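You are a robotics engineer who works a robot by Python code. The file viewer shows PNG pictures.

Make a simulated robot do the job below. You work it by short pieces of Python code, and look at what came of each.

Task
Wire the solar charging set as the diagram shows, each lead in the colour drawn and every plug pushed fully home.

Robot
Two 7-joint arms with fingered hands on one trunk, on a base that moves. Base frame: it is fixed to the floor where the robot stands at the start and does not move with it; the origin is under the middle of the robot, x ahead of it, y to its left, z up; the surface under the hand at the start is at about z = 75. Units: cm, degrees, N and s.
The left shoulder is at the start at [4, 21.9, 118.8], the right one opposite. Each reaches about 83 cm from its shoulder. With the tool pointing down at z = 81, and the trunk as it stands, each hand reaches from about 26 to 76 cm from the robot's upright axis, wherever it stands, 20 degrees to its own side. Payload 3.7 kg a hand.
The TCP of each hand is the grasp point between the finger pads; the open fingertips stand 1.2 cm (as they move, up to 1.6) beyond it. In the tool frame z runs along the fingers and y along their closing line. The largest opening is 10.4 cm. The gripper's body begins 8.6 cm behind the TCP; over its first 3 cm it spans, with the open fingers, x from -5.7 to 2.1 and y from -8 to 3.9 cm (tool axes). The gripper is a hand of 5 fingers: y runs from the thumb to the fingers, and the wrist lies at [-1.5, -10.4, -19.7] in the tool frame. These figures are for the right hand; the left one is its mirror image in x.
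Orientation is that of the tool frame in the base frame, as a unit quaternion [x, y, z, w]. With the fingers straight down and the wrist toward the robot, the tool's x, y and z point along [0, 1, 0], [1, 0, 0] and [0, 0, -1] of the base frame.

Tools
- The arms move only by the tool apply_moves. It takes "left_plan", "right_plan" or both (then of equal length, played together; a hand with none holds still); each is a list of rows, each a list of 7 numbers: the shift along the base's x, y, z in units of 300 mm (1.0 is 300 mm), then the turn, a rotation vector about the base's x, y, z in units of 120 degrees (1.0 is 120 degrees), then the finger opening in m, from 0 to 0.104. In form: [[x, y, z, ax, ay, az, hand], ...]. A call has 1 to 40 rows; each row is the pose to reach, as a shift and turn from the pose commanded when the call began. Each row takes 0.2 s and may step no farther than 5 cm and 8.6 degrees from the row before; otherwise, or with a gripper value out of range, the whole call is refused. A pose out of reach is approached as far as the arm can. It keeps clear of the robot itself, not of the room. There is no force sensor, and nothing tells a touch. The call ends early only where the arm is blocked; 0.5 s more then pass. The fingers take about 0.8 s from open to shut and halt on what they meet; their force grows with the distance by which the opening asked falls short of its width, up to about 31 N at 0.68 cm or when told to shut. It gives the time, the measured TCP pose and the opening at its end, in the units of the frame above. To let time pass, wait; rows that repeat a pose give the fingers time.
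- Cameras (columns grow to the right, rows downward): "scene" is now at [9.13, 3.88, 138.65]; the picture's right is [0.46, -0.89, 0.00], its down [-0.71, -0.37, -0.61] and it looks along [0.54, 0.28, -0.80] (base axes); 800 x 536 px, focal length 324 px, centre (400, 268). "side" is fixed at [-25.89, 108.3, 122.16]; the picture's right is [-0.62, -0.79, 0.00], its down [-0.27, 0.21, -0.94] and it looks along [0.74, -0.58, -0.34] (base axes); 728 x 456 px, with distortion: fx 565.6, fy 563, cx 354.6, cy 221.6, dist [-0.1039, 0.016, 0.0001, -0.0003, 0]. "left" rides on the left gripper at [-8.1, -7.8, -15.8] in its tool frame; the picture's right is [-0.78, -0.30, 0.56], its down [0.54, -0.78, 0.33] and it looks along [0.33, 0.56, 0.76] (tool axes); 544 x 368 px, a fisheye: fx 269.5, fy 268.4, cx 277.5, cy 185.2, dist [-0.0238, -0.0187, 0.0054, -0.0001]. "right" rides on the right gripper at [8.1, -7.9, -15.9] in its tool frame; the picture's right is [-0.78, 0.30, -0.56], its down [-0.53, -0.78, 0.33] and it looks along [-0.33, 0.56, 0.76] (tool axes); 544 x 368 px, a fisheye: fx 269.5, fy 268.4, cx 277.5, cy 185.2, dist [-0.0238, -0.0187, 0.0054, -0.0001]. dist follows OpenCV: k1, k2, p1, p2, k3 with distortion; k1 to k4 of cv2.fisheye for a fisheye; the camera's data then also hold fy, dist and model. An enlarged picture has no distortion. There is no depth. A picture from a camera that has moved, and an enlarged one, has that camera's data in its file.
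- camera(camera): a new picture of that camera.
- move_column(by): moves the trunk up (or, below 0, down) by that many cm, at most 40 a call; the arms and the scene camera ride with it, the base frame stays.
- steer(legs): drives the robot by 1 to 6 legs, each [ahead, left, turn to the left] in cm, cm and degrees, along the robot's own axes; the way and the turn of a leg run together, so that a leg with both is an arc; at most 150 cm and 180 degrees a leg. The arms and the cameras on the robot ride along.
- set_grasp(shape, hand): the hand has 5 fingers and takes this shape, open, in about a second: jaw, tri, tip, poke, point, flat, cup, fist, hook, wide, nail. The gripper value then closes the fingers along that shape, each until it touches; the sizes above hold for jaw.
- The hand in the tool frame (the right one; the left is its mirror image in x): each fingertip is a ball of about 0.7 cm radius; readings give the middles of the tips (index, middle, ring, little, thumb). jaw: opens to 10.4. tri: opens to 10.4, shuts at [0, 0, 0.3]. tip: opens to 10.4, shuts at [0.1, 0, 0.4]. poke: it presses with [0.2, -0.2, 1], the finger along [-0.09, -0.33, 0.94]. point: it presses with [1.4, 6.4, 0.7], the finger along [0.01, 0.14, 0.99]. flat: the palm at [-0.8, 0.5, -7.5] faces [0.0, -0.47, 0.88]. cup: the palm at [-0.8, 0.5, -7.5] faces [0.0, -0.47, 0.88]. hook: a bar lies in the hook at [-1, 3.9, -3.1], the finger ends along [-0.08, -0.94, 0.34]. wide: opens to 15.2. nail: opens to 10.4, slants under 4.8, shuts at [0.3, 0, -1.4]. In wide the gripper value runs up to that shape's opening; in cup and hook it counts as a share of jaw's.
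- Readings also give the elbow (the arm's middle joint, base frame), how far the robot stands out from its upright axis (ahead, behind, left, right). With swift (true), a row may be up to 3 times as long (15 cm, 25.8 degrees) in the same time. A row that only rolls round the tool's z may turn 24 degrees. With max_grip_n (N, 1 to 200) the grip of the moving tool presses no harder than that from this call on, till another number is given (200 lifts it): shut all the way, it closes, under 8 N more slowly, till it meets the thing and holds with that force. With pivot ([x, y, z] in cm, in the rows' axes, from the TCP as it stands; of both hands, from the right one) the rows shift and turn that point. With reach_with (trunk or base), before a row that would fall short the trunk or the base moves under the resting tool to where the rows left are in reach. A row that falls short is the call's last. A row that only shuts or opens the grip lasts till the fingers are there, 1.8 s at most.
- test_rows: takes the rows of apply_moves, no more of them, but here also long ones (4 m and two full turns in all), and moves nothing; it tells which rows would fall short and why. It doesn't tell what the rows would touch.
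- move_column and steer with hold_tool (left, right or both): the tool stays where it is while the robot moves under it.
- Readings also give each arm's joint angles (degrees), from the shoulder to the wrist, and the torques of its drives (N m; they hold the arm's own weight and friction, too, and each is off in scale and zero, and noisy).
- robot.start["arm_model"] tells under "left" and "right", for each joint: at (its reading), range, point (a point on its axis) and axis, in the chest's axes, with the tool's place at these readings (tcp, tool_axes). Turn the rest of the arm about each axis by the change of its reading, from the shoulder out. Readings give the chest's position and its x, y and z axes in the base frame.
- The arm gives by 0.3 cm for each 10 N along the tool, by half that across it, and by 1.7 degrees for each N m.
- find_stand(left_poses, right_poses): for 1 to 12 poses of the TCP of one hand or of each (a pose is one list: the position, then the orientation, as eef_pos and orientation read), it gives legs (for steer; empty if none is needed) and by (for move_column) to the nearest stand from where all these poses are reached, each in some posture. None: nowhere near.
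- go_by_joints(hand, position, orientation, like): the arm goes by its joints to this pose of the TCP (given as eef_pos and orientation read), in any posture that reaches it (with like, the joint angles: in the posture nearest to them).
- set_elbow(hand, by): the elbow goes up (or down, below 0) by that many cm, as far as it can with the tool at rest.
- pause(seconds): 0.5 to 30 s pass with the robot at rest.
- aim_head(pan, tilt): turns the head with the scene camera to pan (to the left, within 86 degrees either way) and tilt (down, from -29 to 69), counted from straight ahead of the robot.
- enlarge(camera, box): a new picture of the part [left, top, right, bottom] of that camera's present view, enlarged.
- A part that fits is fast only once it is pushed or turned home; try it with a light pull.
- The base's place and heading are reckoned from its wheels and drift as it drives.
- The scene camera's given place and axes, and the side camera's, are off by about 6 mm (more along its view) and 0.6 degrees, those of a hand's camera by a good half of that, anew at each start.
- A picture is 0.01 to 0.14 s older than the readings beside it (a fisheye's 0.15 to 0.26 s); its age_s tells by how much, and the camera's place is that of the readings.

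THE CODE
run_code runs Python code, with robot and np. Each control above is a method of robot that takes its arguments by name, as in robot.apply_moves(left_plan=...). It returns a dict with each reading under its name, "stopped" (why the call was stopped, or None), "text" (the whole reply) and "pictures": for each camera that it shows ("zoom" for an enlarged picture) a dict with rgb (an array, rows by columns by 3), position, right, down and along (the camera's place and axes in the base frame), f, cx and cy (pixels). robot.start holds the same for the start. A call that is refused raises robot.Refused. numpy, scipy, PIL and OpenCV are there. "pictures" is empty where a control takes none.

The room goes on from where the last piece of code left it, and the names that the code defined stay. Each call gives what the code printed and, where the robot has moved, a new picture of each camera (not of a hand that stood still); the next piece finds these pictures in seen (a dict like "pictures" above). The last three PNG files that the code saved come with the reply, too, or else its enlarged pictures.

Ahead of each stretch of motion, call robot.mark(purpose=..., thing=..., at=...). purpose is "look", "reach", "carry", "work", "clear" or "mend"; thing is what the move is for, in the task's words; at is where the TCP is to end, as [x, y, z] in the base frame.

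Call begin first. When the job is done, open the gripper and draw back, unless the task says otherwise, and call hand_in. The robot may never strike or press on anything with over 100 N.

Request:
begin()

```text
The code runs in /workdir/runs/start0.
t: 0.0
left_eef_pos: [35.4, 42.75, 111.73]
left_orientation: [0.707, 0.707, -0.002, 0.0]
left_width: 10.36
left_shape: jaw
left_fingertips: [[-0.67, 5.81, 0.35], [1.17, 5.85, 0.39], [2.71, 6.01, -0.02], [4.3, 5.64, -1.85], [0.02, -5.88, 0.16]]
left_joint angles: [-11.3, 76.7, 49.9, 122.4, 82.9, -95.3, 22.0]
left_joint torques: [6.33, 16.34, 4.81, -1.5, -0.14, 1.16, 0.03]
left_elbow: [4.15, 53.27, 113.04]
right_eef_pos: [42.51, 1.41, 105.6]
right_orientation: [0.707, 0.707, -0.001, -0.001]
right_width: 10.35
right_shape: jaw
right_fingertips: [[0.59, 5.85, 0.31], [-1.1, 5.91, 0.38], [-2.84, 5.87, 0.12], [-4.26, 5.65, -1.85], [-0.01, -5.89, 0.23]]
right_joint angles: [89.3, 16.0, -76.4, 115.5, -122.8, 105.9, -89.6]
right_joint torques: [17.38, 0.34, 5.05, -0.06, -0.8, -0.04, -0.1]
right_elbow: [34.86, -28.82, 118.96]
trunk travel left (down, up): [-42.5, 4.6]
robot x, y, heading: [0.02, 0.06, 0.0]
stands out: [50.2, 32.6, 60.1, 34.8]
chest position: [0.12, 0.2, 118.71]
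chest axes: [[1.0, 0.0, -0.0014], [0.0, 1.0, -0.002], [0.0014, 0.002, 1.0]]
head pan, tilt: [27.5, 52.6]
at 0 s; pictures: scene, right, left, side
```

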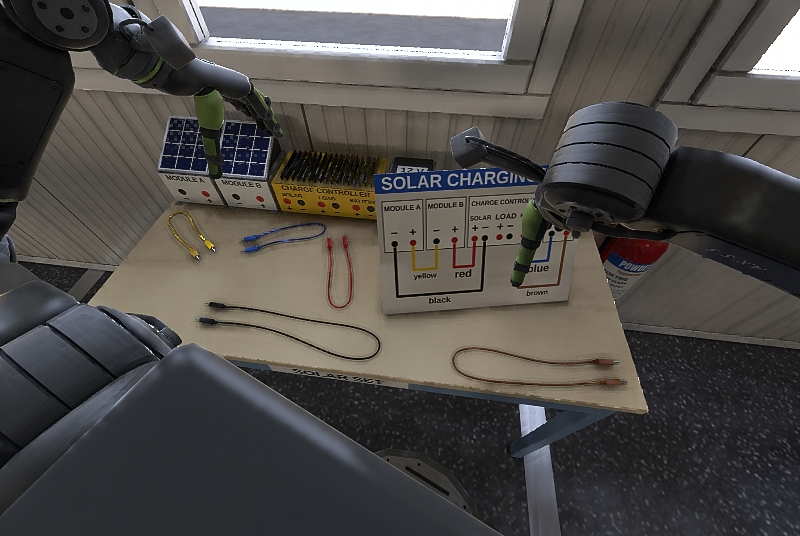

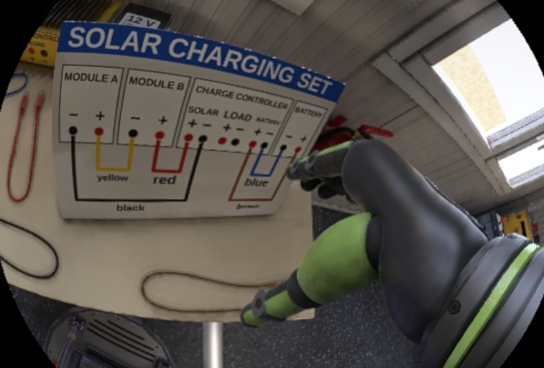

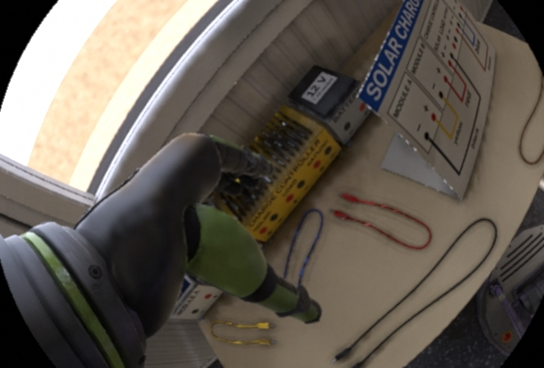

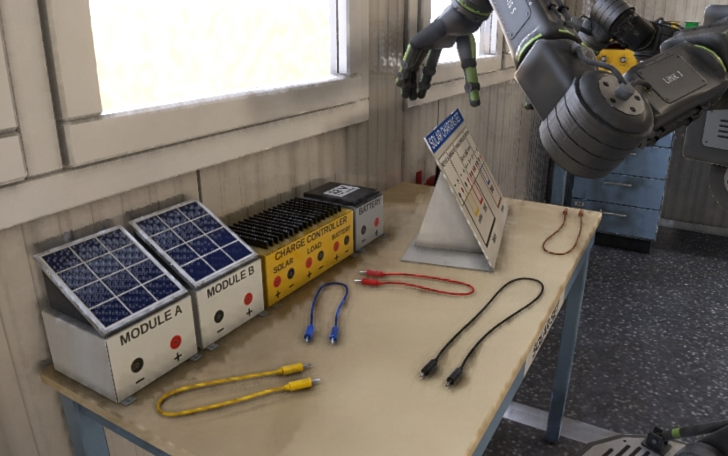

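```python
print(robot.start.keys())
for k,v in robot.start['pictures'].items():
    print(k,{a:(b if a!='rgb' else b.shape) for a,b in v.items()})
print(robot.start['arm_model'])
r1=robot.enlarge(camera='right',box=[40,10,350,230])
r2=robot.enlarge(camera='scene',box=[150,100,390,260])
r3=robot.enlarge(camera='side',box=[20,170,400,430])
print(r1['text'])
print({a:(b if a!='rgb' else b.shape) for a,b in r2['pictures']['zoom'].items()})
```

```text
dict_keys(['stopped', 'text', 't', 'left_eef_pos', 'left_orientation', 'left_width', 'left_shape', 'left_fingertips', 'left_joint angles', 'left_joint torques', 'left_elbow', 'right_eef_pos', 'right_orientation', 'right_width', 'right_shape', 'right_fingertips', 'right_joint angles', 'right_joint torques', 'right_elbow', 'trunk travel left (down, up)', 'robot x, y, heading', 'stands out', 'chest position', 'chest axes', 'head pan, tilt', 'pictures', 'arm_model'])
scene {'position': array([  9.13,   3.88, 138.65]), 'right': array([ 0.4617, -0.887 ,  0.0011]), 'down': array([-0.7057, -0.3681, -0.6054]), 'along': array([ 0.5374,  0.2788, -0.796 ]), 'f': 323.5, 'cx': 400.0, 'cy': 268.0, 'age_s': 0.097, 'rgb': (536, 800, 3)}
right {'position': array([ 34.72,   9.6 , 121.39]), 'right': array([ 0.2962, -0.7761,  0.5567]), 'down': array([-0.7774, -0.5346, -0.3313]), 'along': array([ 0.5547, -0.3347, -0.7618]), 'f': 269.5, 'cx': 277.5, 'cy': 185.2, 'fy': 268.4, 'dist': array([-0.0238, -0.0187,  0.0054, -0.0001]), 'model': 'fisheye', 'age_s': 0.189, 'rgb': (368, 544, 3)}
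left {'position': array([ 27.65,  34.53, 127.52]), 'right': array([-0.2948, -0.7766, -0.5567]), 'down': array([-0.7774,  0.5337, -0.3329]), 'along': array([ 0.5557,  0.3347, -0.7611]), 'f': 269.5, 'cx': 277.5, 'cy': 185.2, 'fy': 268.4, 'dist': array([-0.0238, -0.0187,  0.0054, -0.0001]), 'model': 'fisheye', 'age_s': 0.234, 'rgb': (368, 544, 3)}
side {'position': array([-25.89, 108.3 , 122.16]), 'right': array([-0.6164, -0.7875,  0.    ]), 'down': array([-0.2658,  0.208 , -0.9413]), 'along': array([ 0.7413, -0.5802, -0.3375]), 'f': 565.6, 'cx': 354.6, 'cy': 221.6, 'fy': 563.0, 'dist': array([-1.039e-01,  1.600e-02,  1.000e-04, -3.000e-04,  0.000e+00]), 'model': 'radial', 'age_s': 0.116, 'rgb': (456, 728, 3)}
{'left': {'at': [-11.33, 76.73, 49.86, 122.4, 82.94, -95.32, 21.95], 'range': [[-66.0, 170.0], [-23.0, 147.0], [-147.0, 147.0], [2.0, 144.0], [-164.0, 164.0], [-115.0, 115.0], [-172.0, 172.0]], 'point': [[3.83, 14.83, 0.09], [3.83, 21.68, 0.11], [3.4, 30.95, -2.02], [3.96, 52.92, -5.76], [11.1, 51.24, 0.41], [24.64, 43.78, 12.95], [27.96, 43.79, 8.56]], 'axis': [[0.0, -1.0, -0.002], [0.9808, 0.0004, -0.1951], [0.0448, -0.9737, 0.2232], [0.6274, -0.1465, -0.7648], [-0.6804, 0.3745, -0.6299], [-0.2987, -0.9266, -0.2283], [-0.6033, -0.002, 0.7975]], 'slides': [False, False, False, False, False, False, False], 'tcp': [35.12, 42.33, -6.76], 'tool_axes': [[0.0006, 1.0, 0.003], [1.0, -0.0006, 0.0018], [0.0018, 0.003, -1.0]]}, 'right': {'at': [89.27, 15.95, -76.39, 115.54, -122.83, 105.85, -89.55], 'range': [[-66.0, 170.0], [-23.0, 147.0], [-147.0, 147.0], [2.0, 144.0], [-164.0, 164.0], [-115.0, 115.0], [-172.0, 172.0]], 'point': [[3.83, -15.3, 0.03], [3.83, -22.15, 0.02], [12.98, -24.76, -0.09], [34.87, -29.0, 0.12], [35.23, -19.68, 2.33], [31.83, -0.54, 6.64], [35.14, -0.53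, 2.25]], 'axis': [[0.0, -1.0, -0.002], [-0.0114, 0.002, -0.9999], [0.9614, -0.2748, -0.0115], [-0.0536, -0.2282, 0.9721], [-0.1711, 0.9612, 0.2162], [-0.7976, -0.0063, -0.6032], [0.6032, 0.0025, -0.7976]], 'slides': [False, False, False, False, False, False, False], 'tcp': [42.3, 1.02, -13.07], 'tool_axes': [[-0.0003, 1.0, 0.0029], [1.0, 0.0003, 0.0017], [0.0017, 0.0029, -1.0]]}}
0.81 times; it has an f, cx and cy of its own
{'position': array([  9.13,   3.88, 138.65]), 'right': array([ 0.4617, -0.887 ,  0.0011]), 'down': array([-0.7057, -0.3681, -0.6054]), 'along': array([ 0.5374,  0.2788, -0.796 ]), 'f': 1078.3, 'cx': 833.3, 'cy': 561.3, 'age_s': 0.097, 'rgb': (536, 800, 3)}
at 0 s; pictures: 002_zoom.png, 003_zoom.png, 004_zoom.png
```

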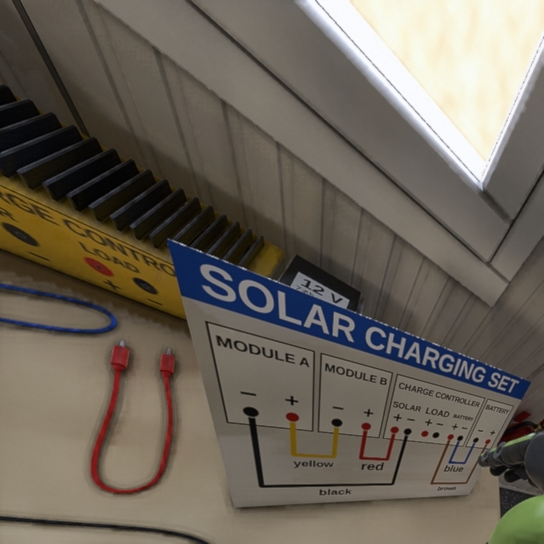

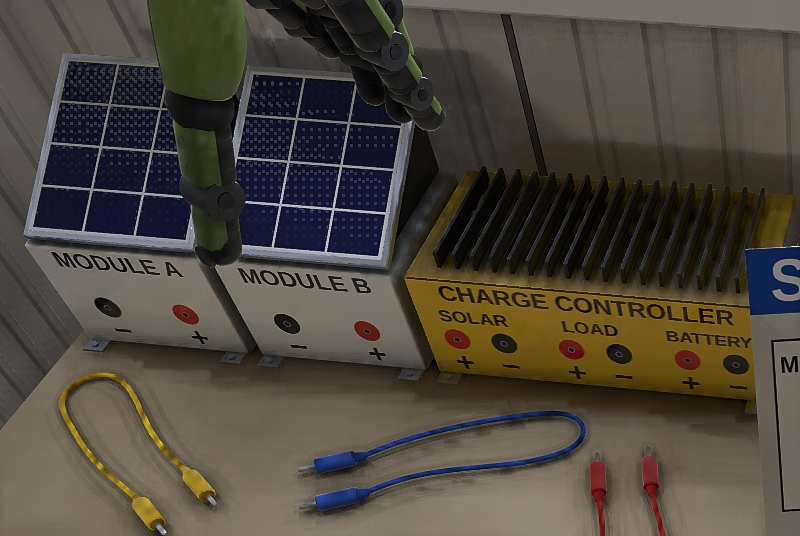

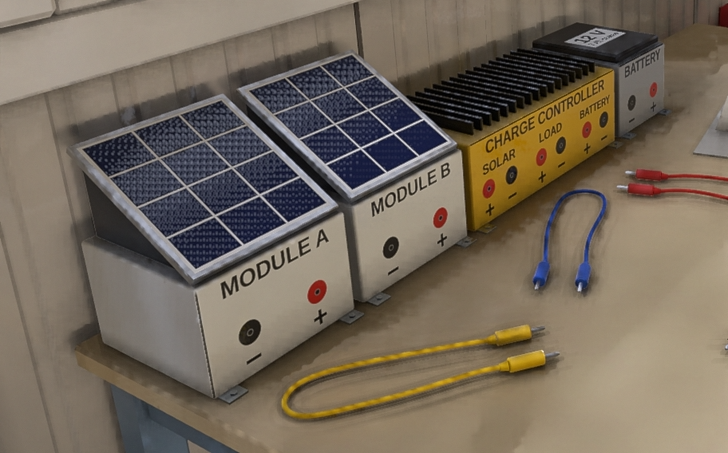

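```python
import cv2, json
from PIL import Image
Z={}
def zoom(name,cam,box,save=True):
    r=robot.enlarge(camera=cam,box=box)
    p=r['pictures']['zoom']; Z[name]=p
    if save: Image.fromarray(p['rgb']).save(name+'.png')
    return p
def ray(p,u,v):
    m=p.get('model')
    fx=p['f']; fy=p.get('fy',fx)
    K=np.array([[fx,0,p['cx']],[0,fy,p['cy']],[0,0,1.]])
    pt=np.array([[[u,v]]],float)
    if m=='fisheye':
        x,y=cv2.fisheye.undistortPoints(pt,K,np.array(p['dist']))[0,0]
    elif m=='radial':
        x,y=cv2.undistortPoints(pt,K,np.array(p['dist']))[0,0]
    else:
        x,y=(u-p['cx'])/fx,(v-p['cy'])/fy
    d=p['along']+x*p['right']+y*p['down']
    return np.array(p['position'],float),d/np.linalg.norm(d)
def proj(p,X):
    X=np.array(X,float)-p['position']
    c=np.array([X@p['right'],X@p['down'],X@p['along']])
    m=p.get('model'); fx=p['f']; fy=p.get('fy',fx)
    K=np.array([[fx,0,p['cx']],[0,fy,p['cy']],[0,0,1.]])
    if m=='fisheye':
        return cv2.fisheye.projectPoints(c.reshape(1,1,3),np.zeros(3),np.zeros(3),K,np.array(p['dist']))[0].ravel()
    if m=='radial':
        return cv2.projectPoints(c.reshape(1,1,3),np.zeros(3),np.zeros(3),K,np.array(p['dist']))[0].ravel()
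    return np.array([fx*c[0]/c[2]+p['cx'],fy*c[1]/c[2]+p['cy']])
def onz(p,u,v,z):
    o,d=ray(p,u,v); return o+d*(z-o[2])/d[2]
def tri(*obs):
    A=np.zeros((3,3));b=np.zeros(3);rs=[]
    for p,u,v in obs:
        o,d=ray(p,u,v);M=np.eye(3)-np.outer(d,d);A+=M;b+=M@o;rs.append((o,M))
    X=np.linalg.solve(A,b)
    return X,[round(float(np.linalg.norm(M@(X-o))),2) for o,M in rs]
np.set_printoptions(precision=2,suppress=True,linewidth=150)
Z['sc0']=r2['pictures']['zoom'];Z['sd0']=r3['pictures']['zoom'];Z['rt0']=r1['pictures']['zoom']
S0=robot.start['pictures']
zoom('diag','scene',[370,160,600,320])
zoom('diag2','right',[170,70,330,220])
zoom('sdr','side',[240,170,420,300])
```

```text
at 0 s; pictures: diag.png, diag2.png, sdr.png
```

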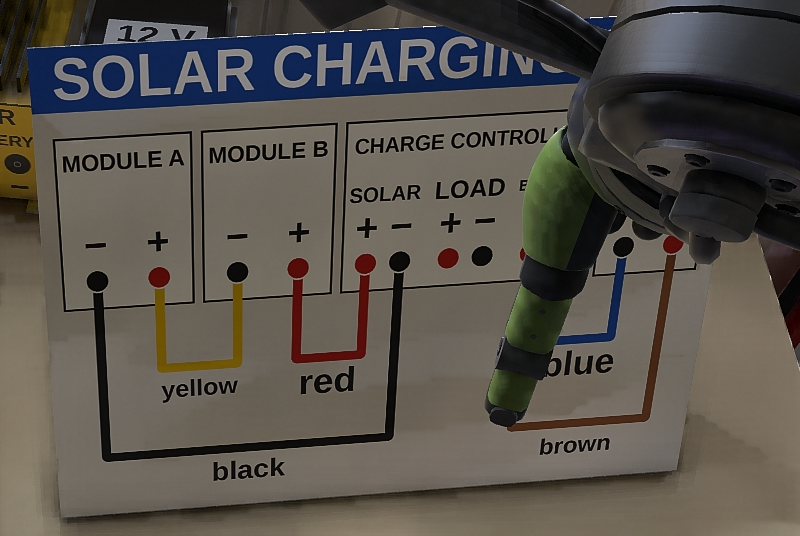

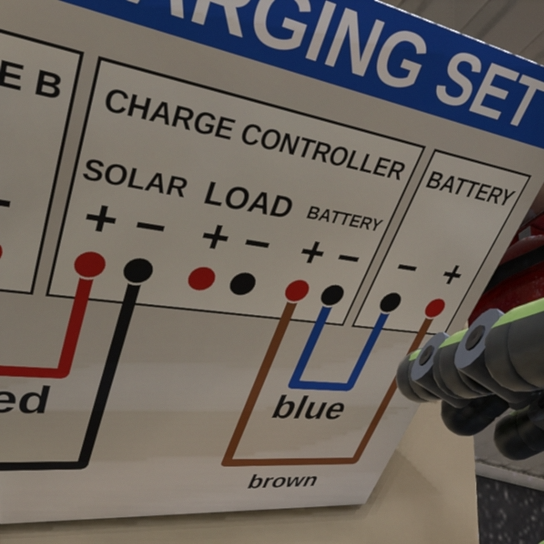

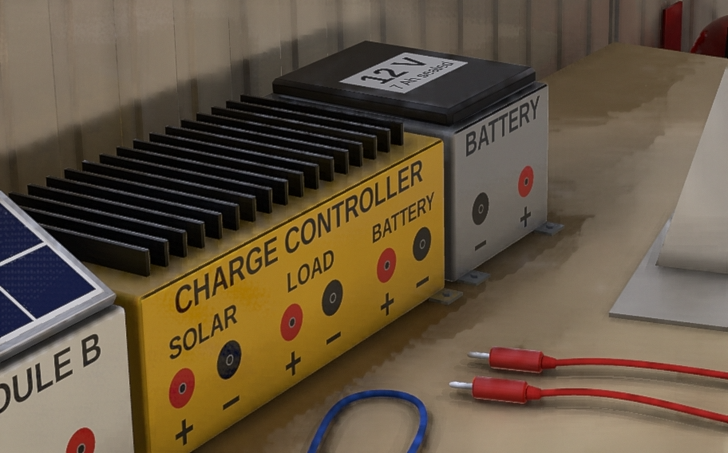

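```python
zoom('scA','scene',[160,160,294,250])
zoom('scB','scene',[265,170,399,260])
zoom('sdA','side',[105,260,285,400])
```

```text
at 0 s; pictures: scA.png, scB.png, sdA.png
```

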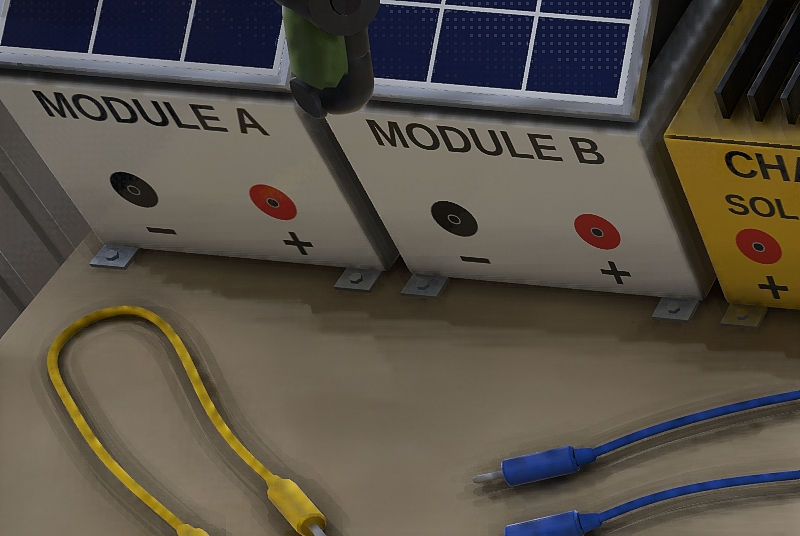

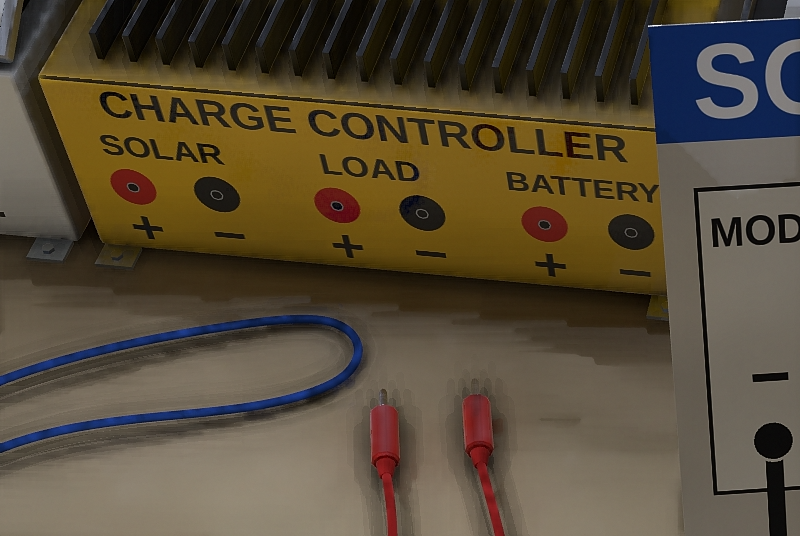

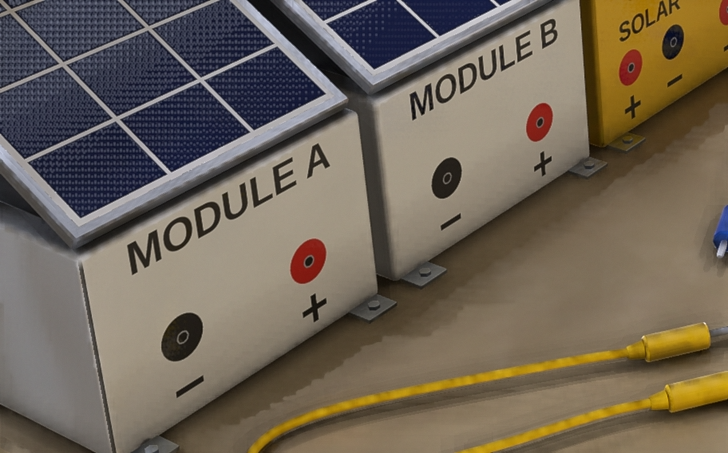

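```python
obs={
'A-':[(Z['scA'],134,189.5),(Z['sdA'],182,337)],
'A+':[(Z['scA'],273,202),(Z['sdA'],308,261.5)],
'B-':[(Z['scA'],454.5,218.5),(Z['sdA'],447,178)],
'B+':[(Z['scA'],597,231.5),(Z['sdA'],539.5,122.5)],
'S+':[(Z['scB'],134,186.5),(Z['sdr'],181.5,388)],
'S-':[(Z['scB'],217,194.5),(Z['sdr'],229.5,360)],
'L+':[(Z['scB'],337.5,205.5),(Z['sdr'],291.5,322.5)],
'L-':[(Z['scB'],422.5,213),(Z['sdr'],332.5,297.5)],
'C+':[(Z['scB'],545,224),(Z['sdr'],386.5,265)],
'C-':[(Z['scB'],631,232),(Z['sdr'],422,243.5)],
}
SK={}
for k,o in obs.items():
    X,e=tri(*o);SK[k]=X;print(k,X,e)
for nm,o in {'boltA':[(Z['scA'],112,254),(Z['sdA'],151,447)],'boltA2':[(Z['scA'],357,276),(Z['sdA'],374,304)],'boltB':[(Z['scA'],424,282),(Z['sdA'],425,271)],'boltB2':[(Z['scA'],674,307),(Z['sdA'],588,163)],
 'red1tip':[(Z['scB'],384,389),(Z['sdr'],450,384)],'red2tip':[(Z['scB'],475,379),(Z['sdr'],470,354)]}.items():
    print(nm,*tri(*o))
zoom('scY','scene',[160,200,294,290])
zoom('scK','scene',[180,270,314,360])
zoom('scN','scene',[520,325,654,415])
```

```text
A- [44.73 91.92 78.04] [0.79, 0.79]
A+ [47.12 85.3  78.1 ] [0.76, 0.76]
B- [50.2  76.78 78.18] [0.73, 0.73]
B+ [52.6  70.22 78.22] [0.69, 0.69]
S+ [55.33 62.89 78.25] [0.64, 0.64]
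S- [56.66 59.13 78.27] [0.63, 0.63]
L+ [58.67 53.8  78.27] [0.59, 0.59]
L- [60.04 50.04 78.31] [0.57, 0.57]
C+ [62.04 44.7  78.32] [0.54, 0.54]
C- [63.41 40.97 78.34] [0.52, 0.52]
boltA [43.02 94.26 74.4 ] [0.79, 0.79]
boltA2 [47.36 82.34 74.47] [0.8, 0.8]
boltB [48.54 79.14 74.49] [0.79, 0.79]
boltB2 [52.85 67.31 74.59] [0.65, 0.65]
red1tip [52.39 47.53 75.  ] [0.63, 0.63]
red2tip [54.74 44.23 75.05] [0.63, 0.63]
at 0 s; pictures: scY.png, scK.png, scN.png
```

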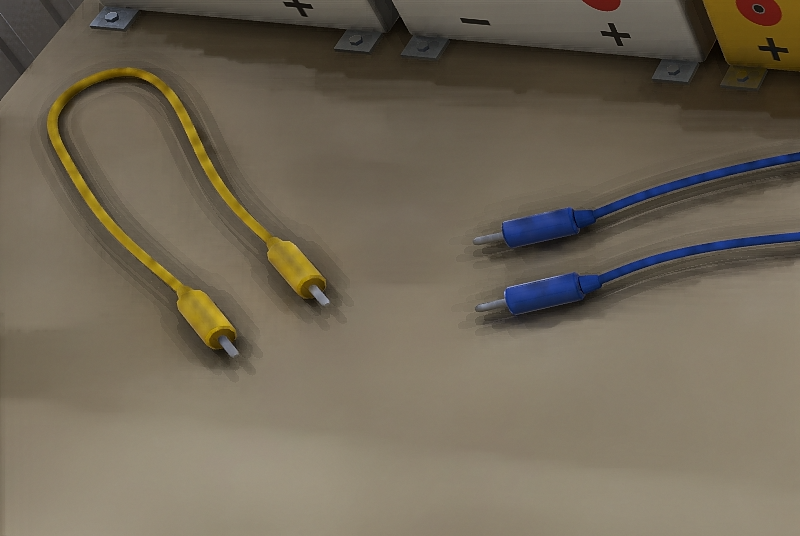

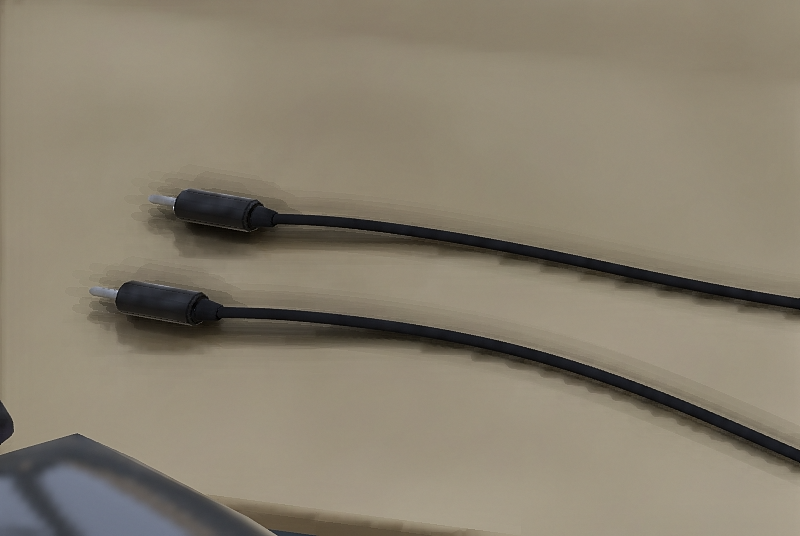

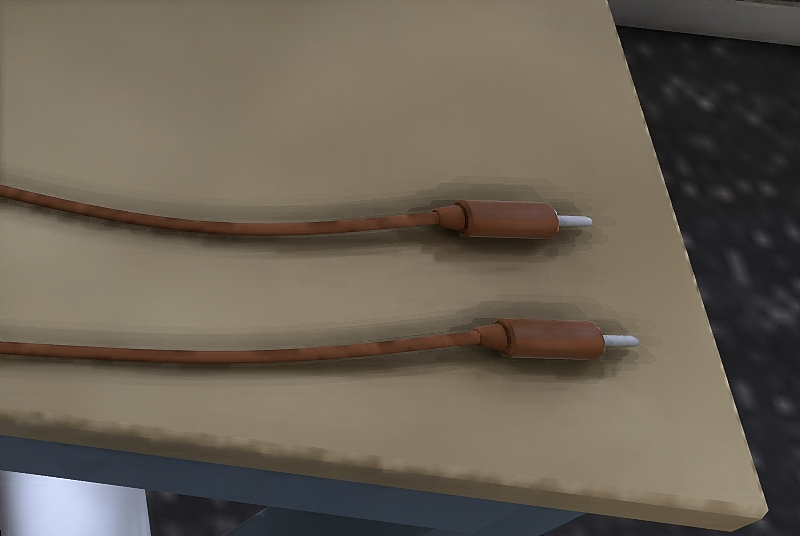

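```python
zoom('lfD','left',[250,70,380,230])
zoom('lfR','left',[270,170,380,290])
zoom('lfY','left',[170,270,290,368])
```

```text
at 0 s; pictures: lfD.png, lfR.png, lfY.png
```

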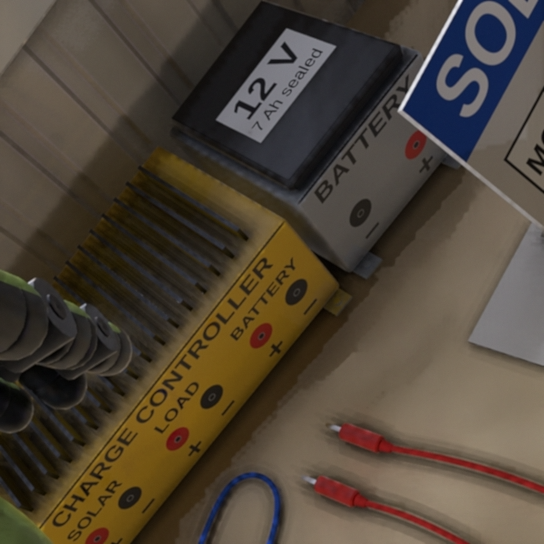

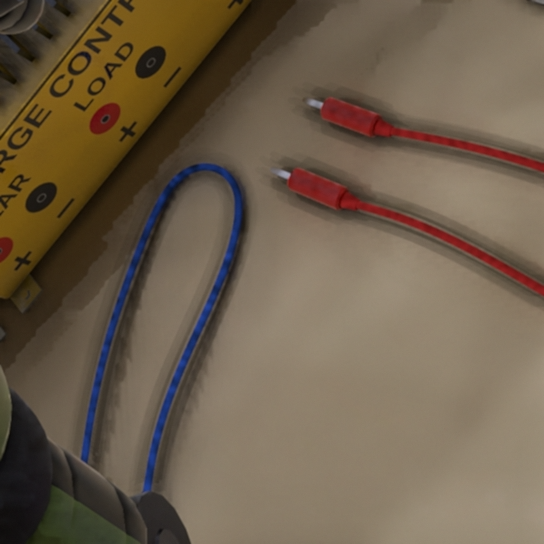

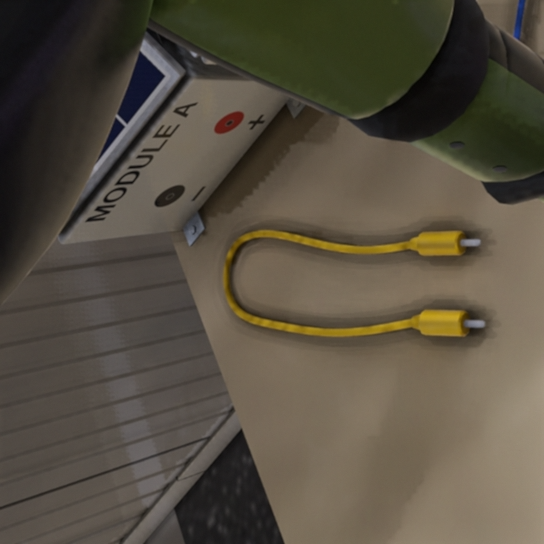

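```python
zoom('sdS','side',[340,95,620,295])
zoom('sdP','side',[270,310,400,400])
zoom('sdK','side',[390,330,511,406])
```

```text
at 0 s; pictures: sdS.png, sdP.png, sdK.png
```

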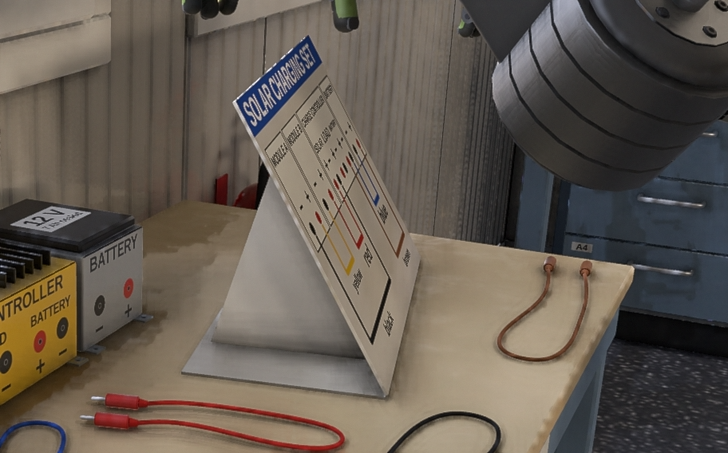

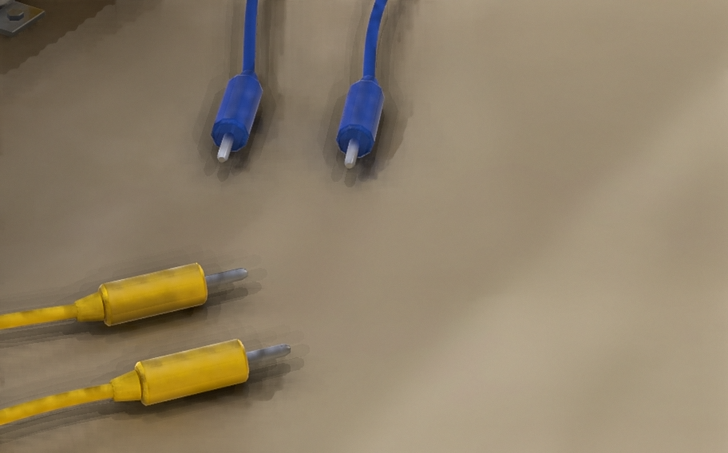

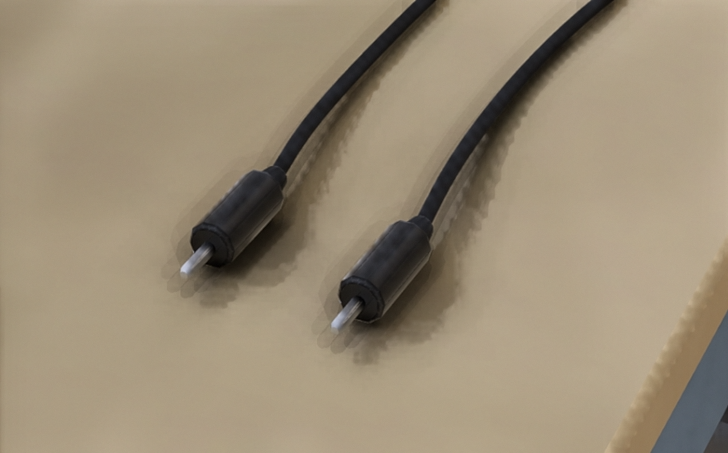

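```python
from scipy.optimize import least_squares
from scipy.spatial.transform import Rotation as Rot
camof={'scA':'scene','scB':'scene','scY':'scene','scK':'scene','scN':'scene','diag':'scene','sc0':'scene','sdA':'side','sdr':'side','sdS':'side','sdP':'side','sdK':'side','sd0':'side','lfD':'left','lfR':'left','lfY':'left','rt0':'right','diag2':'right'}
O={
'A-':[('scA',134,189.5),('sdA',182,337),('lfY',170,196)],
'A+':[('scA',273,202),('sdA',308,261.5),('lfY',229,122.5)],
'B-':[('scA',454.5,218.5),('sdA',447,178)],
'B+':[('scA',597,231.5),('sdA',539.5,122.5)],
'S+':[('scB',134,186.5),('sdr',181.5,388)],
'S-':[('scB',217,194.5),('sdr',229.5,360),('lfD',130,498),('lfR',41.5,197.5),('rt0',20,236)],
'L+':[('scB',337.5,205.5),('sdr',291.5,322.5),('lfD',178,439),('lfR',105,118.5),('rt0',99,266)],
'L-':[('scB',422.5,213),('sdr',332.5,297.5),('lfD',211.5,397),('lfR',151,62),('rt0',146,286)],
'C+':[('scB',545,224),('sdr',386.5,265),('lfD',261,335.5)],
'C-':[('scB',631,232),('sdr',422,243.5),('lfD',296.5,292)],
'T-':[('sdr',480.5,208.5),('lfD',360,213)],
'T+':[('sdr',526,181.5),('lfD',415.5,145)],
'Y1':[('scY',326,302),('sdP',246,272),('lfY',480,242)],
'Y2':[('scY',235,354),('sdP',290,348),('lfY',484,324)],
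'U1':[('scY',474,241),('sdP',222,158)],
'U2':[('scY',476,308),('sdP',349,165)],
'K1':[('scK',151,199),('sdK',185,273)],
'K2':[('scK',90,291),('sdK',335,328)],
'R1':[('scB',384,390),('sdr',450,384),('lfR',275,172),('rt0',122,341)],
'R2':[('scB',475,380),('sdr',470,354),('lfR',307,101),('rt0',169,351)],
'dTL':[('diag',27,48),('rt0',168,240),('sdS',234,101),('lfD',400,110)],
'dBL':[('diag',60,517),('rt0',234,506),('sdS',386,397)],
'dTR':[('rt0',530,380),('sdS',307,36)],
'dBR':[('diag',677,470),('diag2',365,504)],
'dA-':[('diag',97,281),('rt0',251,412)],
'dS+':[('diag',365,264),('diag2',90,264)],
'dL-':[('diag',482,256),('diag2',243,284)],
'dT-':[('diag',623,246),('diag2',391,301)],
'dback':[('sdr',610,313),('lfD',470,341)],
}
def corr(p,c):
    q=dict(p);Rm=Rot.from_rotvec(np.radians(c[3:6])).as_matrix()
    q['position']=np.array(p['position'])+c[:3]
    for a in('right','down','along'):q[a]=Rm@np.array(p[a])
    return q
cams=['scene','side','left','right'];names=list(O)
X0=np.array([tri(*[(Z[z],u,v) for z,u,v in O[k]])[0] for k in names])
sig={'scene':(.5,.5),'side':(.5,.5),'left':(.25,.3),'right':(.25,.3)}
def res(x):
    C={c:x[6*i:6*i+6] for i,c in enumerate(cams)};X=x[24:].reshape(-1,3);r=[]
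    ZZ={z:corr(Z[z],C[camof[z]]) for z in camof}
    for k,P in zip(names,X):
        for z,u,v in O[k]: r+=list((proj(ZZ[z],P)-[u,v])/1.0)
    for c in cams: r+=list(C[c][:3]/sig[c][0])+list(C[c][3:]/sig[c][1])
    zs=[X[names.index(k)][2] for k in names[:12]]; r+=list((np.array(zs)-np.mean(zs))/0.03)
    zs=[X[names.index(k)][2] for k in names[12:20]]; r+=list((np.array(zs)-np.mean(zs))/0.05)
    return np.array(r)
s=least_squares(res,np.r_[np.zeros(24),X0.ravel()],loss='soft_l1')
CC={c:s.x[6*i:6*i+6] for i,c in enumerate(cams)};P=dict(zip(names,s.x[24:].reshape(-1,3)))
print(CC,np.sqrt(np.mean(s.fun**2)),np.abs(s.fun).max())
row=np.array([P[k] for k in names[:10]]);d=row[0]-row[-1];d[2]=0;d/=np.linalg.norm(d)
L=d;N=np.array([L[1],-L[0],0]);print('N',N,np.degrees(np.arctan2(N[1],N[0])))
T=lambda X:np.array([X@N,X@L,X[2]])
for k in names:print(k,P[k],T(P[k]))
sc=corr(S0['scene'],CC['scene'])
for nm,(u,v) in {'tabFR':(648,411),'tabF':(300,366),'tabL':(100,293),'tabBL':(176,201),'tabR':(605,270)}.items():
    X=onz(sc,u,v,75);print(nm,X,T(X))
```

```text
{'scene': array([-0.31, -1.  ,  0.2 ,  0.14, -0.13,  0.98]), 'side': array([ 0.16, -0.04,  0.69,  0.17, -0.28, -0.04]), 'left': array([-0.07, -0.02, -0.02, -0.01, -0.08, -0.1 ]), 'right': array([ 0.1 ,  0.17, -0.15, -0.07,  0.11, -0.08])} 0.49613247855040304 2.5861938843910934
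N [0.93 0.36 0.  ] 20.932975191334148
A- [43.51 91.98 79.11] [73.5  70.36 79.11]
A+ [46.03 85.43 79.11] [73.51 63.35 79.11]
B- [49.25 76.97 79.11] [73.5  54.29 79.11]
B+ [51.75 70.44 79.11] [73.5  47.3  79.11]
S+ [54.59 63.12 79.1 ] [73.54 39.45 79.1 ]
S- [55.98 59.36 79.11] [73.49 35.44 79.11]
L+ [58.04 54.03 79.1 ] [73.52 29.73 79.1 ]
L- [59.48 50.28 79.11] [73.51 25.71 79.11]
C+ [61.52 44.94 79.11] [73.52 20.   79.11]
C- [62.93 41.21 79.11] [73.5  16.01 79.11]
T- [65.48 34.58 79.11] [73.52  8.9  79.11]
T+ [67.59 29.   79.11] [73.49  2.94 79.11]
Y1 [33.49 70.25 75.75] [56.38 53.64 75.75]
Y2 [29.62 71.37 75.75] [53.16 56.07 75.75]
U1 [39.16 67.34 75.75] [60.63 48.9  75.75]
U2 [36.36 64.41 75.73] [56.97 47.17 75.73]
K1 [21.36 59.95 75.73] [41.37 48.36 75.73]
K2 [17.52 58.75 75.76] [37.36 48.61 75.76]
R1 [51.85 47.67 75.74] [65.46 26.   75.74]
R2 [54.26 44.38 75.75] [66.54 22.06 75.75]
dTL [ 50.83  31.23 101.65] [ 58.64  11.01 101.65]
dBL [38.31 23.07 75.46] [44.02  7.86 75.46]
dTR [ 73.94  -3.61 101.61] [ 67.77 -29.79 101.61]
dBR [ 60.99 -12.04  76.18] [ 52.66 -33.03  76.18]
dA- [46.7  24.67 89.81] [52.43  6.36 89.81]
dS+ [55.75 10.91 89.82] [55.97 -9.73 89.82]
dL- [59.49  4.82 90.12] [ 57.29 -16.76  90.12]
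dT- [64.41 -2.58 90.18] [ 59.24 -25.42  90.18]
dback [54.28 33.48 75.33] [62.66 11.87 75.33]
tabFR [ 44.35 -30.24  75.  ] [ 30.62 -44.09  75.  ]
tabF [20.28 32.05 75.  ] [30.39 22.69 75.  ]
tabL [11.72 84.54 75.  ] [41.15 74.77 75.  ]
tabBL [42.14 96.22 75.  ] [73.74 74.82 75.  ]
tabR [ 75.41 -18.68  75.  ] [ 63.76 -44.39  75.  ]
at 0 s; pictures: none, as the robot has not moved
```

```python
zoom('b1','right',[0,230,260,368])
zoom('b2','side',[430,120,728,456])
zoom('b3','scene',[300,340,660,536])
```

```text
at 0 s; pictures: b1.png, b2.png, b3.png
```

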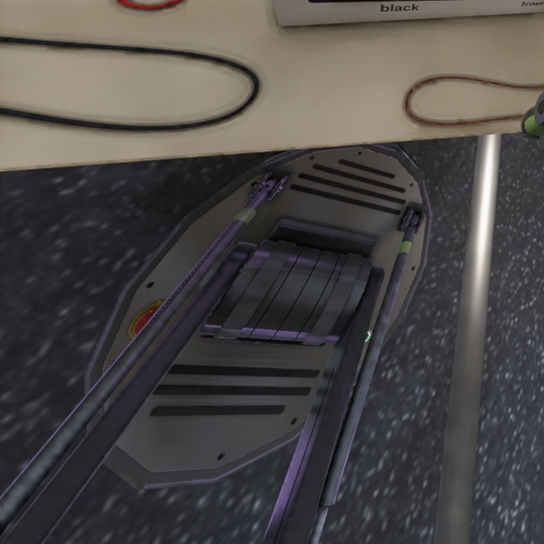

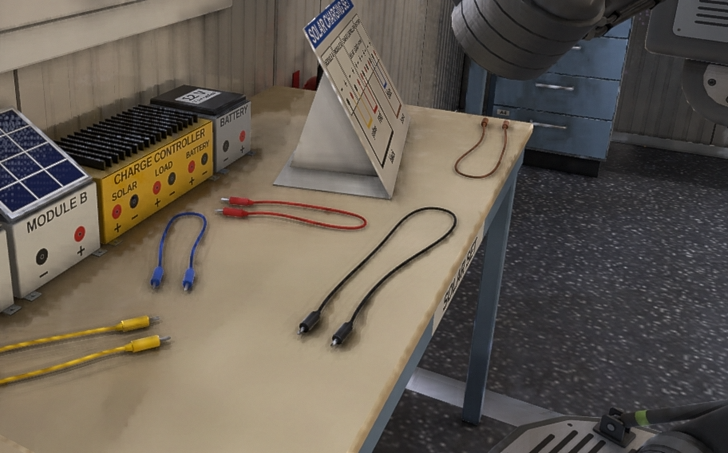

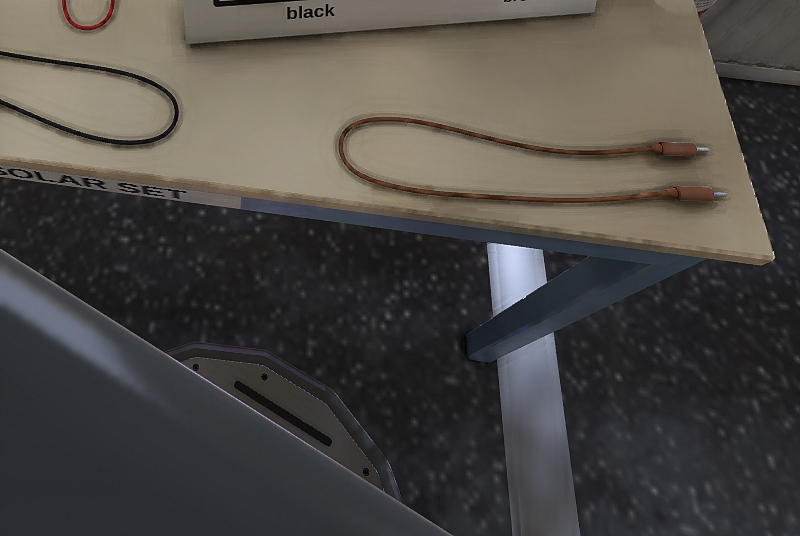

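```python
UP=np.array([0,0,1.])
def B(n,l,z): return n*N+l*L+z*UP
# plug front-face centres (scene pictures), axis from tip and rear of body
ZC={z:corr(Z[z],CC[camof[z]]) for z in camof}
rear={'Y1':('scY',281,251),'Y2':('scY',190,301),'U1':('scY',576,221),'U2':('scY',582,286),'K1':('scK',256,216),'K2':('scK',199,309),'R1':('scB',385,459),'R2':('scB',479,448),'N1':('scN',463,218),'N2':('scN',505,338)}
P['N1']=onz(ZC['scN'],592,221,75.75);P['N2']=onz(ZC['scN'],638,341,75.75)
for k,(z,u,v) in rear.items():
    X=onz(ZC[z],u,v,75.75);d=T(P[k])-T(X);print(k,'tip',T(P[k]),'len',np.linalg.norm(d).round(2),'hd',np.degrees(np.arctan2(d[1],d[0])).round(1))
for pts in [[(290,348),(246,360),(139,383),(112,390)],[(246,272),(204,284),(103,305),(76,312)]]:
    Xs=[onz(ZC['sdP'],u,v,75.75) for u,v in pts];print([np.linalg.norm(a-Xs[0]).round(2) for a in Xs],T(Xs[0]-Xs[2]))
X=P['Y2'];print('dia',39/ZC['sdP']['f']*np.linalg.norm(X-ZC['sdP']['position']),'pin',11/ZC['sdP']['f']*np.linalg.norm(X-ZC['sdP']['position']))
AM=robot.start['arm_model']
def fk(h,q,full=False):
    m=AM[h];Rm=np.eye(3);t=np.zeros(3);pts=[];axs=[]
    for i in range(7):
        a=np.array(m['axis'][i]);a=a/np.linalg.norm(a);p=np.array(m['point'][i])
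        pts.append(Rm@p+t);axs.append(Rm@a)
        Ri=Rot.from_rotvec(a*np.radians(q[i]-m['at'][i])).as_matrix()
        t=Rm@(p-Ri@p)+t;Rm=Rm@Ri
    pos=Rm@np.array(m['tcp'])+t;Rt=Rm@np.array(m['tool_axes']).T
    return (pos,Rt,np.array(pts),np.array(axs)) if full else (pos,Rt)
def ik(h,pos,Rt,q0,it=60):
    lo,hi=np.array(AM[h]['range']).T;q=np.array(q0,float)
    for _ in range(it):
        p,Rm,pts,axs=fk(h,q,True)
        e=np.r_[(pos-p)/30,Rot.from_matrix(Rt@Rm.T).as_rotvec()]
        if np.linalg.norm(e)<1e-3: return q,True
        J=np.r_[np.cross(axs,p-pts).T/30,axs.T]
        dq=J.T@np.linalg.solve(J@J.T+1e-3*np.eye(6),e)
        dq*=min(1,0.4/np.abs(dq).max())
        q=np.clip(q+np.degrees(dq),lo+2,hi-2)
    return q,False
def toolR(h,hd,a=0,roll=0,N_=None):
    # pin heading hd (deg, from N), hand leaning back by a, rolled about the pin by roll; pin on the index side
    n=N if N_ is None else N_
    d=Rot.from_euler('z',hd,degrees=True).apply(n)
    z=d*np.sin(np.radians(a))-UP*np.cos(np.radians(a));x=d*np.cos(np.radians(a))+UP*np.sin(np.radians(a))
    if h=='left':x=-x
    Rm=np.c_[x,np.cross(z,x),z]
    return Rot.from_rotvec(d*np.radians(roll)).as_matrix()@Rm
def pose(p,Rm): return [float(x) for x in p]+[float(x) for x in Rot.from_matrix(Rm).as_quat()]
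for h,l in[('right',70),('right',47),('right',3),('left',70),('left',47)]:
    r=robot.find_stand(**{h+'_poses':[pose(B(71.5,l,79.1),toolR(h,0,15))]});print(h,l,r['text'])
```

```text
Y1 tip [56.38 53.64 75.75] len 4.28 hd -127.2
Y2 tip [53.16 56.07 75.75] len 4.3 hd -126.8
U1 tip [60.63 48.9  75.75] len 4.35 hd 113.7
U2 tip [56.97 47.17 75.73] len 4.41 hd 114.0
K1 tip [41.37 48.36 75.73] len 4.35 hd 87.1
K2 tip [37.36 48.61 75.76] len 4.35 hd 87.4
R1 tip [65.46 26.   75.74] len 4.12 hd 16.4
R2 tip [66.54 22.06 75.75] len 4.03 hd 16.0
N1 tip [ 39.33 -40.9   75.75] len 4.31 hd -83.8
N2 tip [ 35.33 -41.27  75.75] len 4.28 hd -83.7
[np.float64(0.0), np.float64(1.32), np.float64(4.39), np.float64(5.16)] [-2.7  -3.46  0.  ]
[np.float64(0.0), np.float64(1.33), np.float64(4.34), np.float64(5.15)] [-2.61 -3.46  0.  ]
dia 1.1465280912914475 pin 0.3233797180565622
right 70 legs: [[-15.0, 105.0, 0.0]]
by: -10.0
right 47 legs: [[22.5, 52.5, 0.0], [0.0, 0.0, 15.0]]
by: 0.0
right 3 legs: [[22.5, 22.5, 0.0]]
by: -10.0
left 70 legs: [[7.5, 22.5, 0.0]]
by: 0.0
left 47 legs: [[7.5, 7.5, 0.0]]
by: -10.0
at 0 s; pictures: scene, side
```

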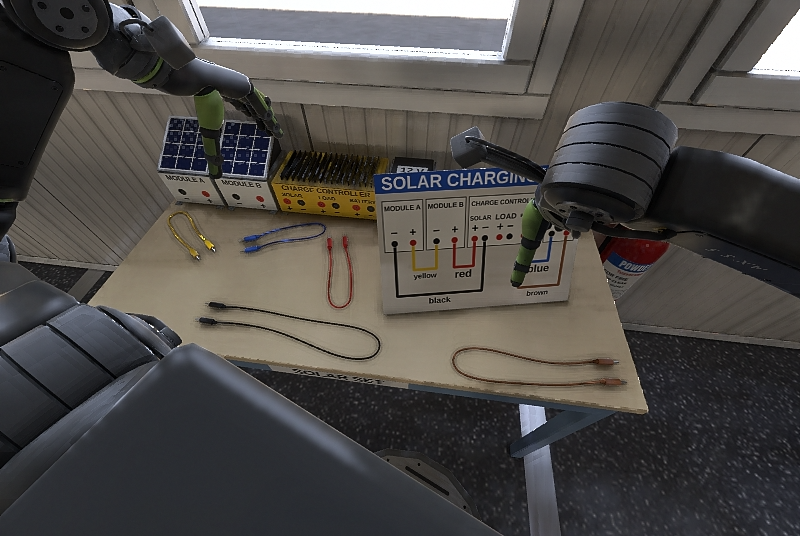

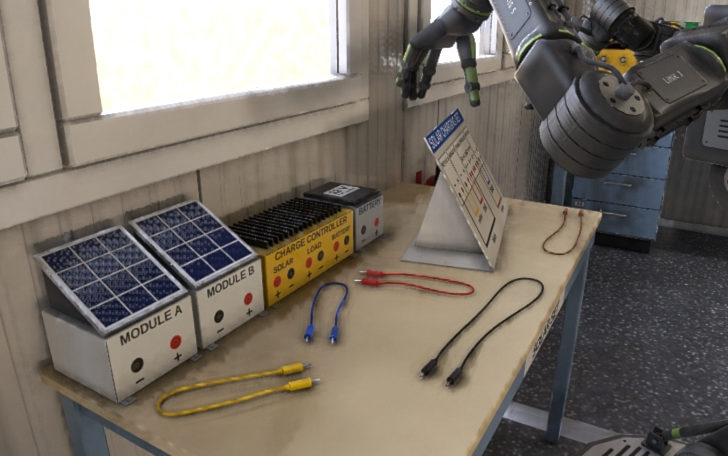

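```python
def chest(bn,bl,zc,dth=0):
    Rc=Rot.from_euler('z',np.degrees(np.arctan2(N[1],N[0]))+dth,degrees=True).as_matrix()
    return B(bn,bl,zc),Rc
rng=np.random.default_rng(0)
seeds={'right':[[89,16,-76,115,-122,105,-89],[60,40,-50,80,-90,90,-60],[40,60,40,90,60,-90,0],[40,70,0,70,0,0,0],[30,70,-60,80,-60,90,0],[50,20,0,60,0,60,-60],[50,20,0,60,0,-60,90]],
'left':[[-11,77,50,122,83,-95,22],[60,40,50,80,90,-90,60],[89,16,76,115,122,-105,89],[40,70,0,70,0,0,0],[30,70,60,80,60,-90,0],[50,20,0,60,0,-60,60],[50,20,0,60,0,60,-90]]}
def solve(h,pos,Rt,ch,show=False):
    c,Rc=ch;lo,hi=np.array(AM[h]['range']).T;out=[]
    for s0 in seeds[h]:
        q,ok=ik(h,Rc.T@(pos-c),Rc.T@Rt,s0)
        if ok:
            _,_,pts,_=fk(h,q,True);el=T(c+Rc@pts[3]);wr=T(c+Rc@pts[5])
            out.append((min((q-lo).min(),(hi-q).min()),q,el,wr))
    out.sort(key=lambda t:-t[0]);return out
ch=chest(16,42,115)
for h in('right','left'):
    for nm,n_,l_,z_,hd,a in [('A-',71.5,70.4,79.1,0,15),('B-',71.5,54.3,79.1,0,15),('S-',71.5,35.4,79.1,0,15),('C-',71.5,16,79.1,0,15),('T+',71.5,2.9,79.1,0,15),('Y1',58,56,75.7,-127,15),('U1',62,46,75.7,114,15),('K1',41,45,75.7,87,15),('R1',62.5,25,75.7,16,15)]:
        o=solve(h,B(n_,l_,z_),toolR(h,hd,a),ch)
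        print(h,nm,len(o),*( [o[0][0].round(),o[0][1].round(),o[0][2].round(),o[0][3].round()] if o else []))
```

```text
right A- 0
right B- 0
right S- 5 11.0 [  72.    0.  -96.   60. -132.  104.  -23.] [ 50.  22. 105.] [65. 46. 98.]
right C- 7 15.0 [  68.   31.  -89.   82. -140.  100.  -32.] [ 46.   5. 105.] [65. 26. 98.]
right T+ 6 23.0 [ 30.   5.   6.  82. -33. -92.  80.] [37. 17. 89.] [65. 13. 98.]
right Y1 0
right U1 7 35.0 [ 28.  12. -47.  96.  25. -67.  31.] [36. 15. 88.] [55. 36. 94.]
right K1 5 15.0 [-10.  10. -58. 129. -28. -84.  60.] [15. 16. 84.] [30. 39. 94.]
right R1 7 14.0 [  9.  -9. -17. 102. -44. -96.  84.] [27. 26. 85.] [53. 33. 94.]
left A- 6 16.0 [ 30.  -1.  -6.  83. -37. -99.  90.] [37. 63. 89.] [65. 60. 98.]
left B- 6 8.0 [  35.  -13.  -21.   70.  -40. -107.  107.] [39. 56. 91.] [65. 44. 98.]
left S- 0
left C- 0
left T+ 0
left Y1 6 38.0 [ 19.  42. -36. 106.  59. -59.   2.] [29. 84. 93.] [54. 68. 94.]
left U1 0
left K1 0
left R1 0
at 0 s; pictures: none, as the robot has not moved
```

```python
sd=corr(S0['side'],CC['side'])
def onplane(p,u,v,nrm,c):
    o,d=ray(p,u,v);return o+d*(c-o@nrm)/(d@nrm)
for u,v in[(684,158),(684,110),(712,180),(727,205),(660,435),(727,425),(590,445)]:
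    print((u,v),[onplane(sd,u,v,np.array([0,1.,0]),y) for y in(0,10)])
for nm,(u,v) in {'panelfrontL':(192,283),'boxtopL':(196,290),'panelbackL':(69,145),'panelfrontR':(338,207)}.items():
    print(nm,T(onplane(ZC['sd0'],u,v,L,73.4 if nm[-1]=='L' else 60.4)))
for nm,(u,v) in {'ctrl top':(142,298),'ctrl topR':(442,140),'bat top':(455,128),'bat lid':(452,107),'fin':(148,250),'bottom':(443,290)}.items():
    print(nm,T(onplane(ZC['sdr'],u,v,N,73.5)))
print('sill',[T(onplane(sd,u,v,N,86)) for u,v in[(0,195),(0,232),(360,100)]])
zoom('b4','left',[400,130,544,368]);zoom('b5','side',[600,60,728,260])
zoom('dia','side',[285,368,325,396])
```

```text
(684, 158) [array([ 14.32,   0.  , 100.  ]), array([ 10.62,  10.  , 102.11])]
(684, 110) [array([ 15.76,   0.  , 108.68]), array([ 11.93,  10.  , 109.99])]
(712, 180) [array([ 8.73,  0.  , 97.02]), array([ 5.54, 10.  , 99.4 ])]
(727, 205) [array([ 5.37,  0.  , 93.14]), array([ 2.5 , 10.  , 95.89])]
(660, 435) [array([ 7.55, -0.  , 40.89]), array([ 4.47, 10.  , 48.46])]
(727, 425) [array([-4.09,  0.  , 50.55]), array([-6.09, 10.  , 57.23])]
(590, 445) [array([22.26,  0.  , 28.55]), array([17.83, 10.  , 37.26])]
panelfrontL [75.25 73.4  84.77]
boxtopL [74.89 73.4  84.26]
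panelbackL [88.77 73.4  93.41]
panelfrontR [73.02 60.4  86.18]
ctrl top [73.5  42.13 85.14]
ctrl topR [73.5  13.58 85.1 ]
bat top [73.5  12.03 85.43]
bat lid [73.5  12.37 86.89]
fin [73.5  41.46 87.45]
bottom [73.5  13.58 75.18]
sill [array([ 86.  ,  77.54, 103.55]), array([86.  , 78.53, 98.92]), array([ 86.  , -10.95, 104.67])]
at 0 s; pictures: b4.png, b5.png, dia.png
```

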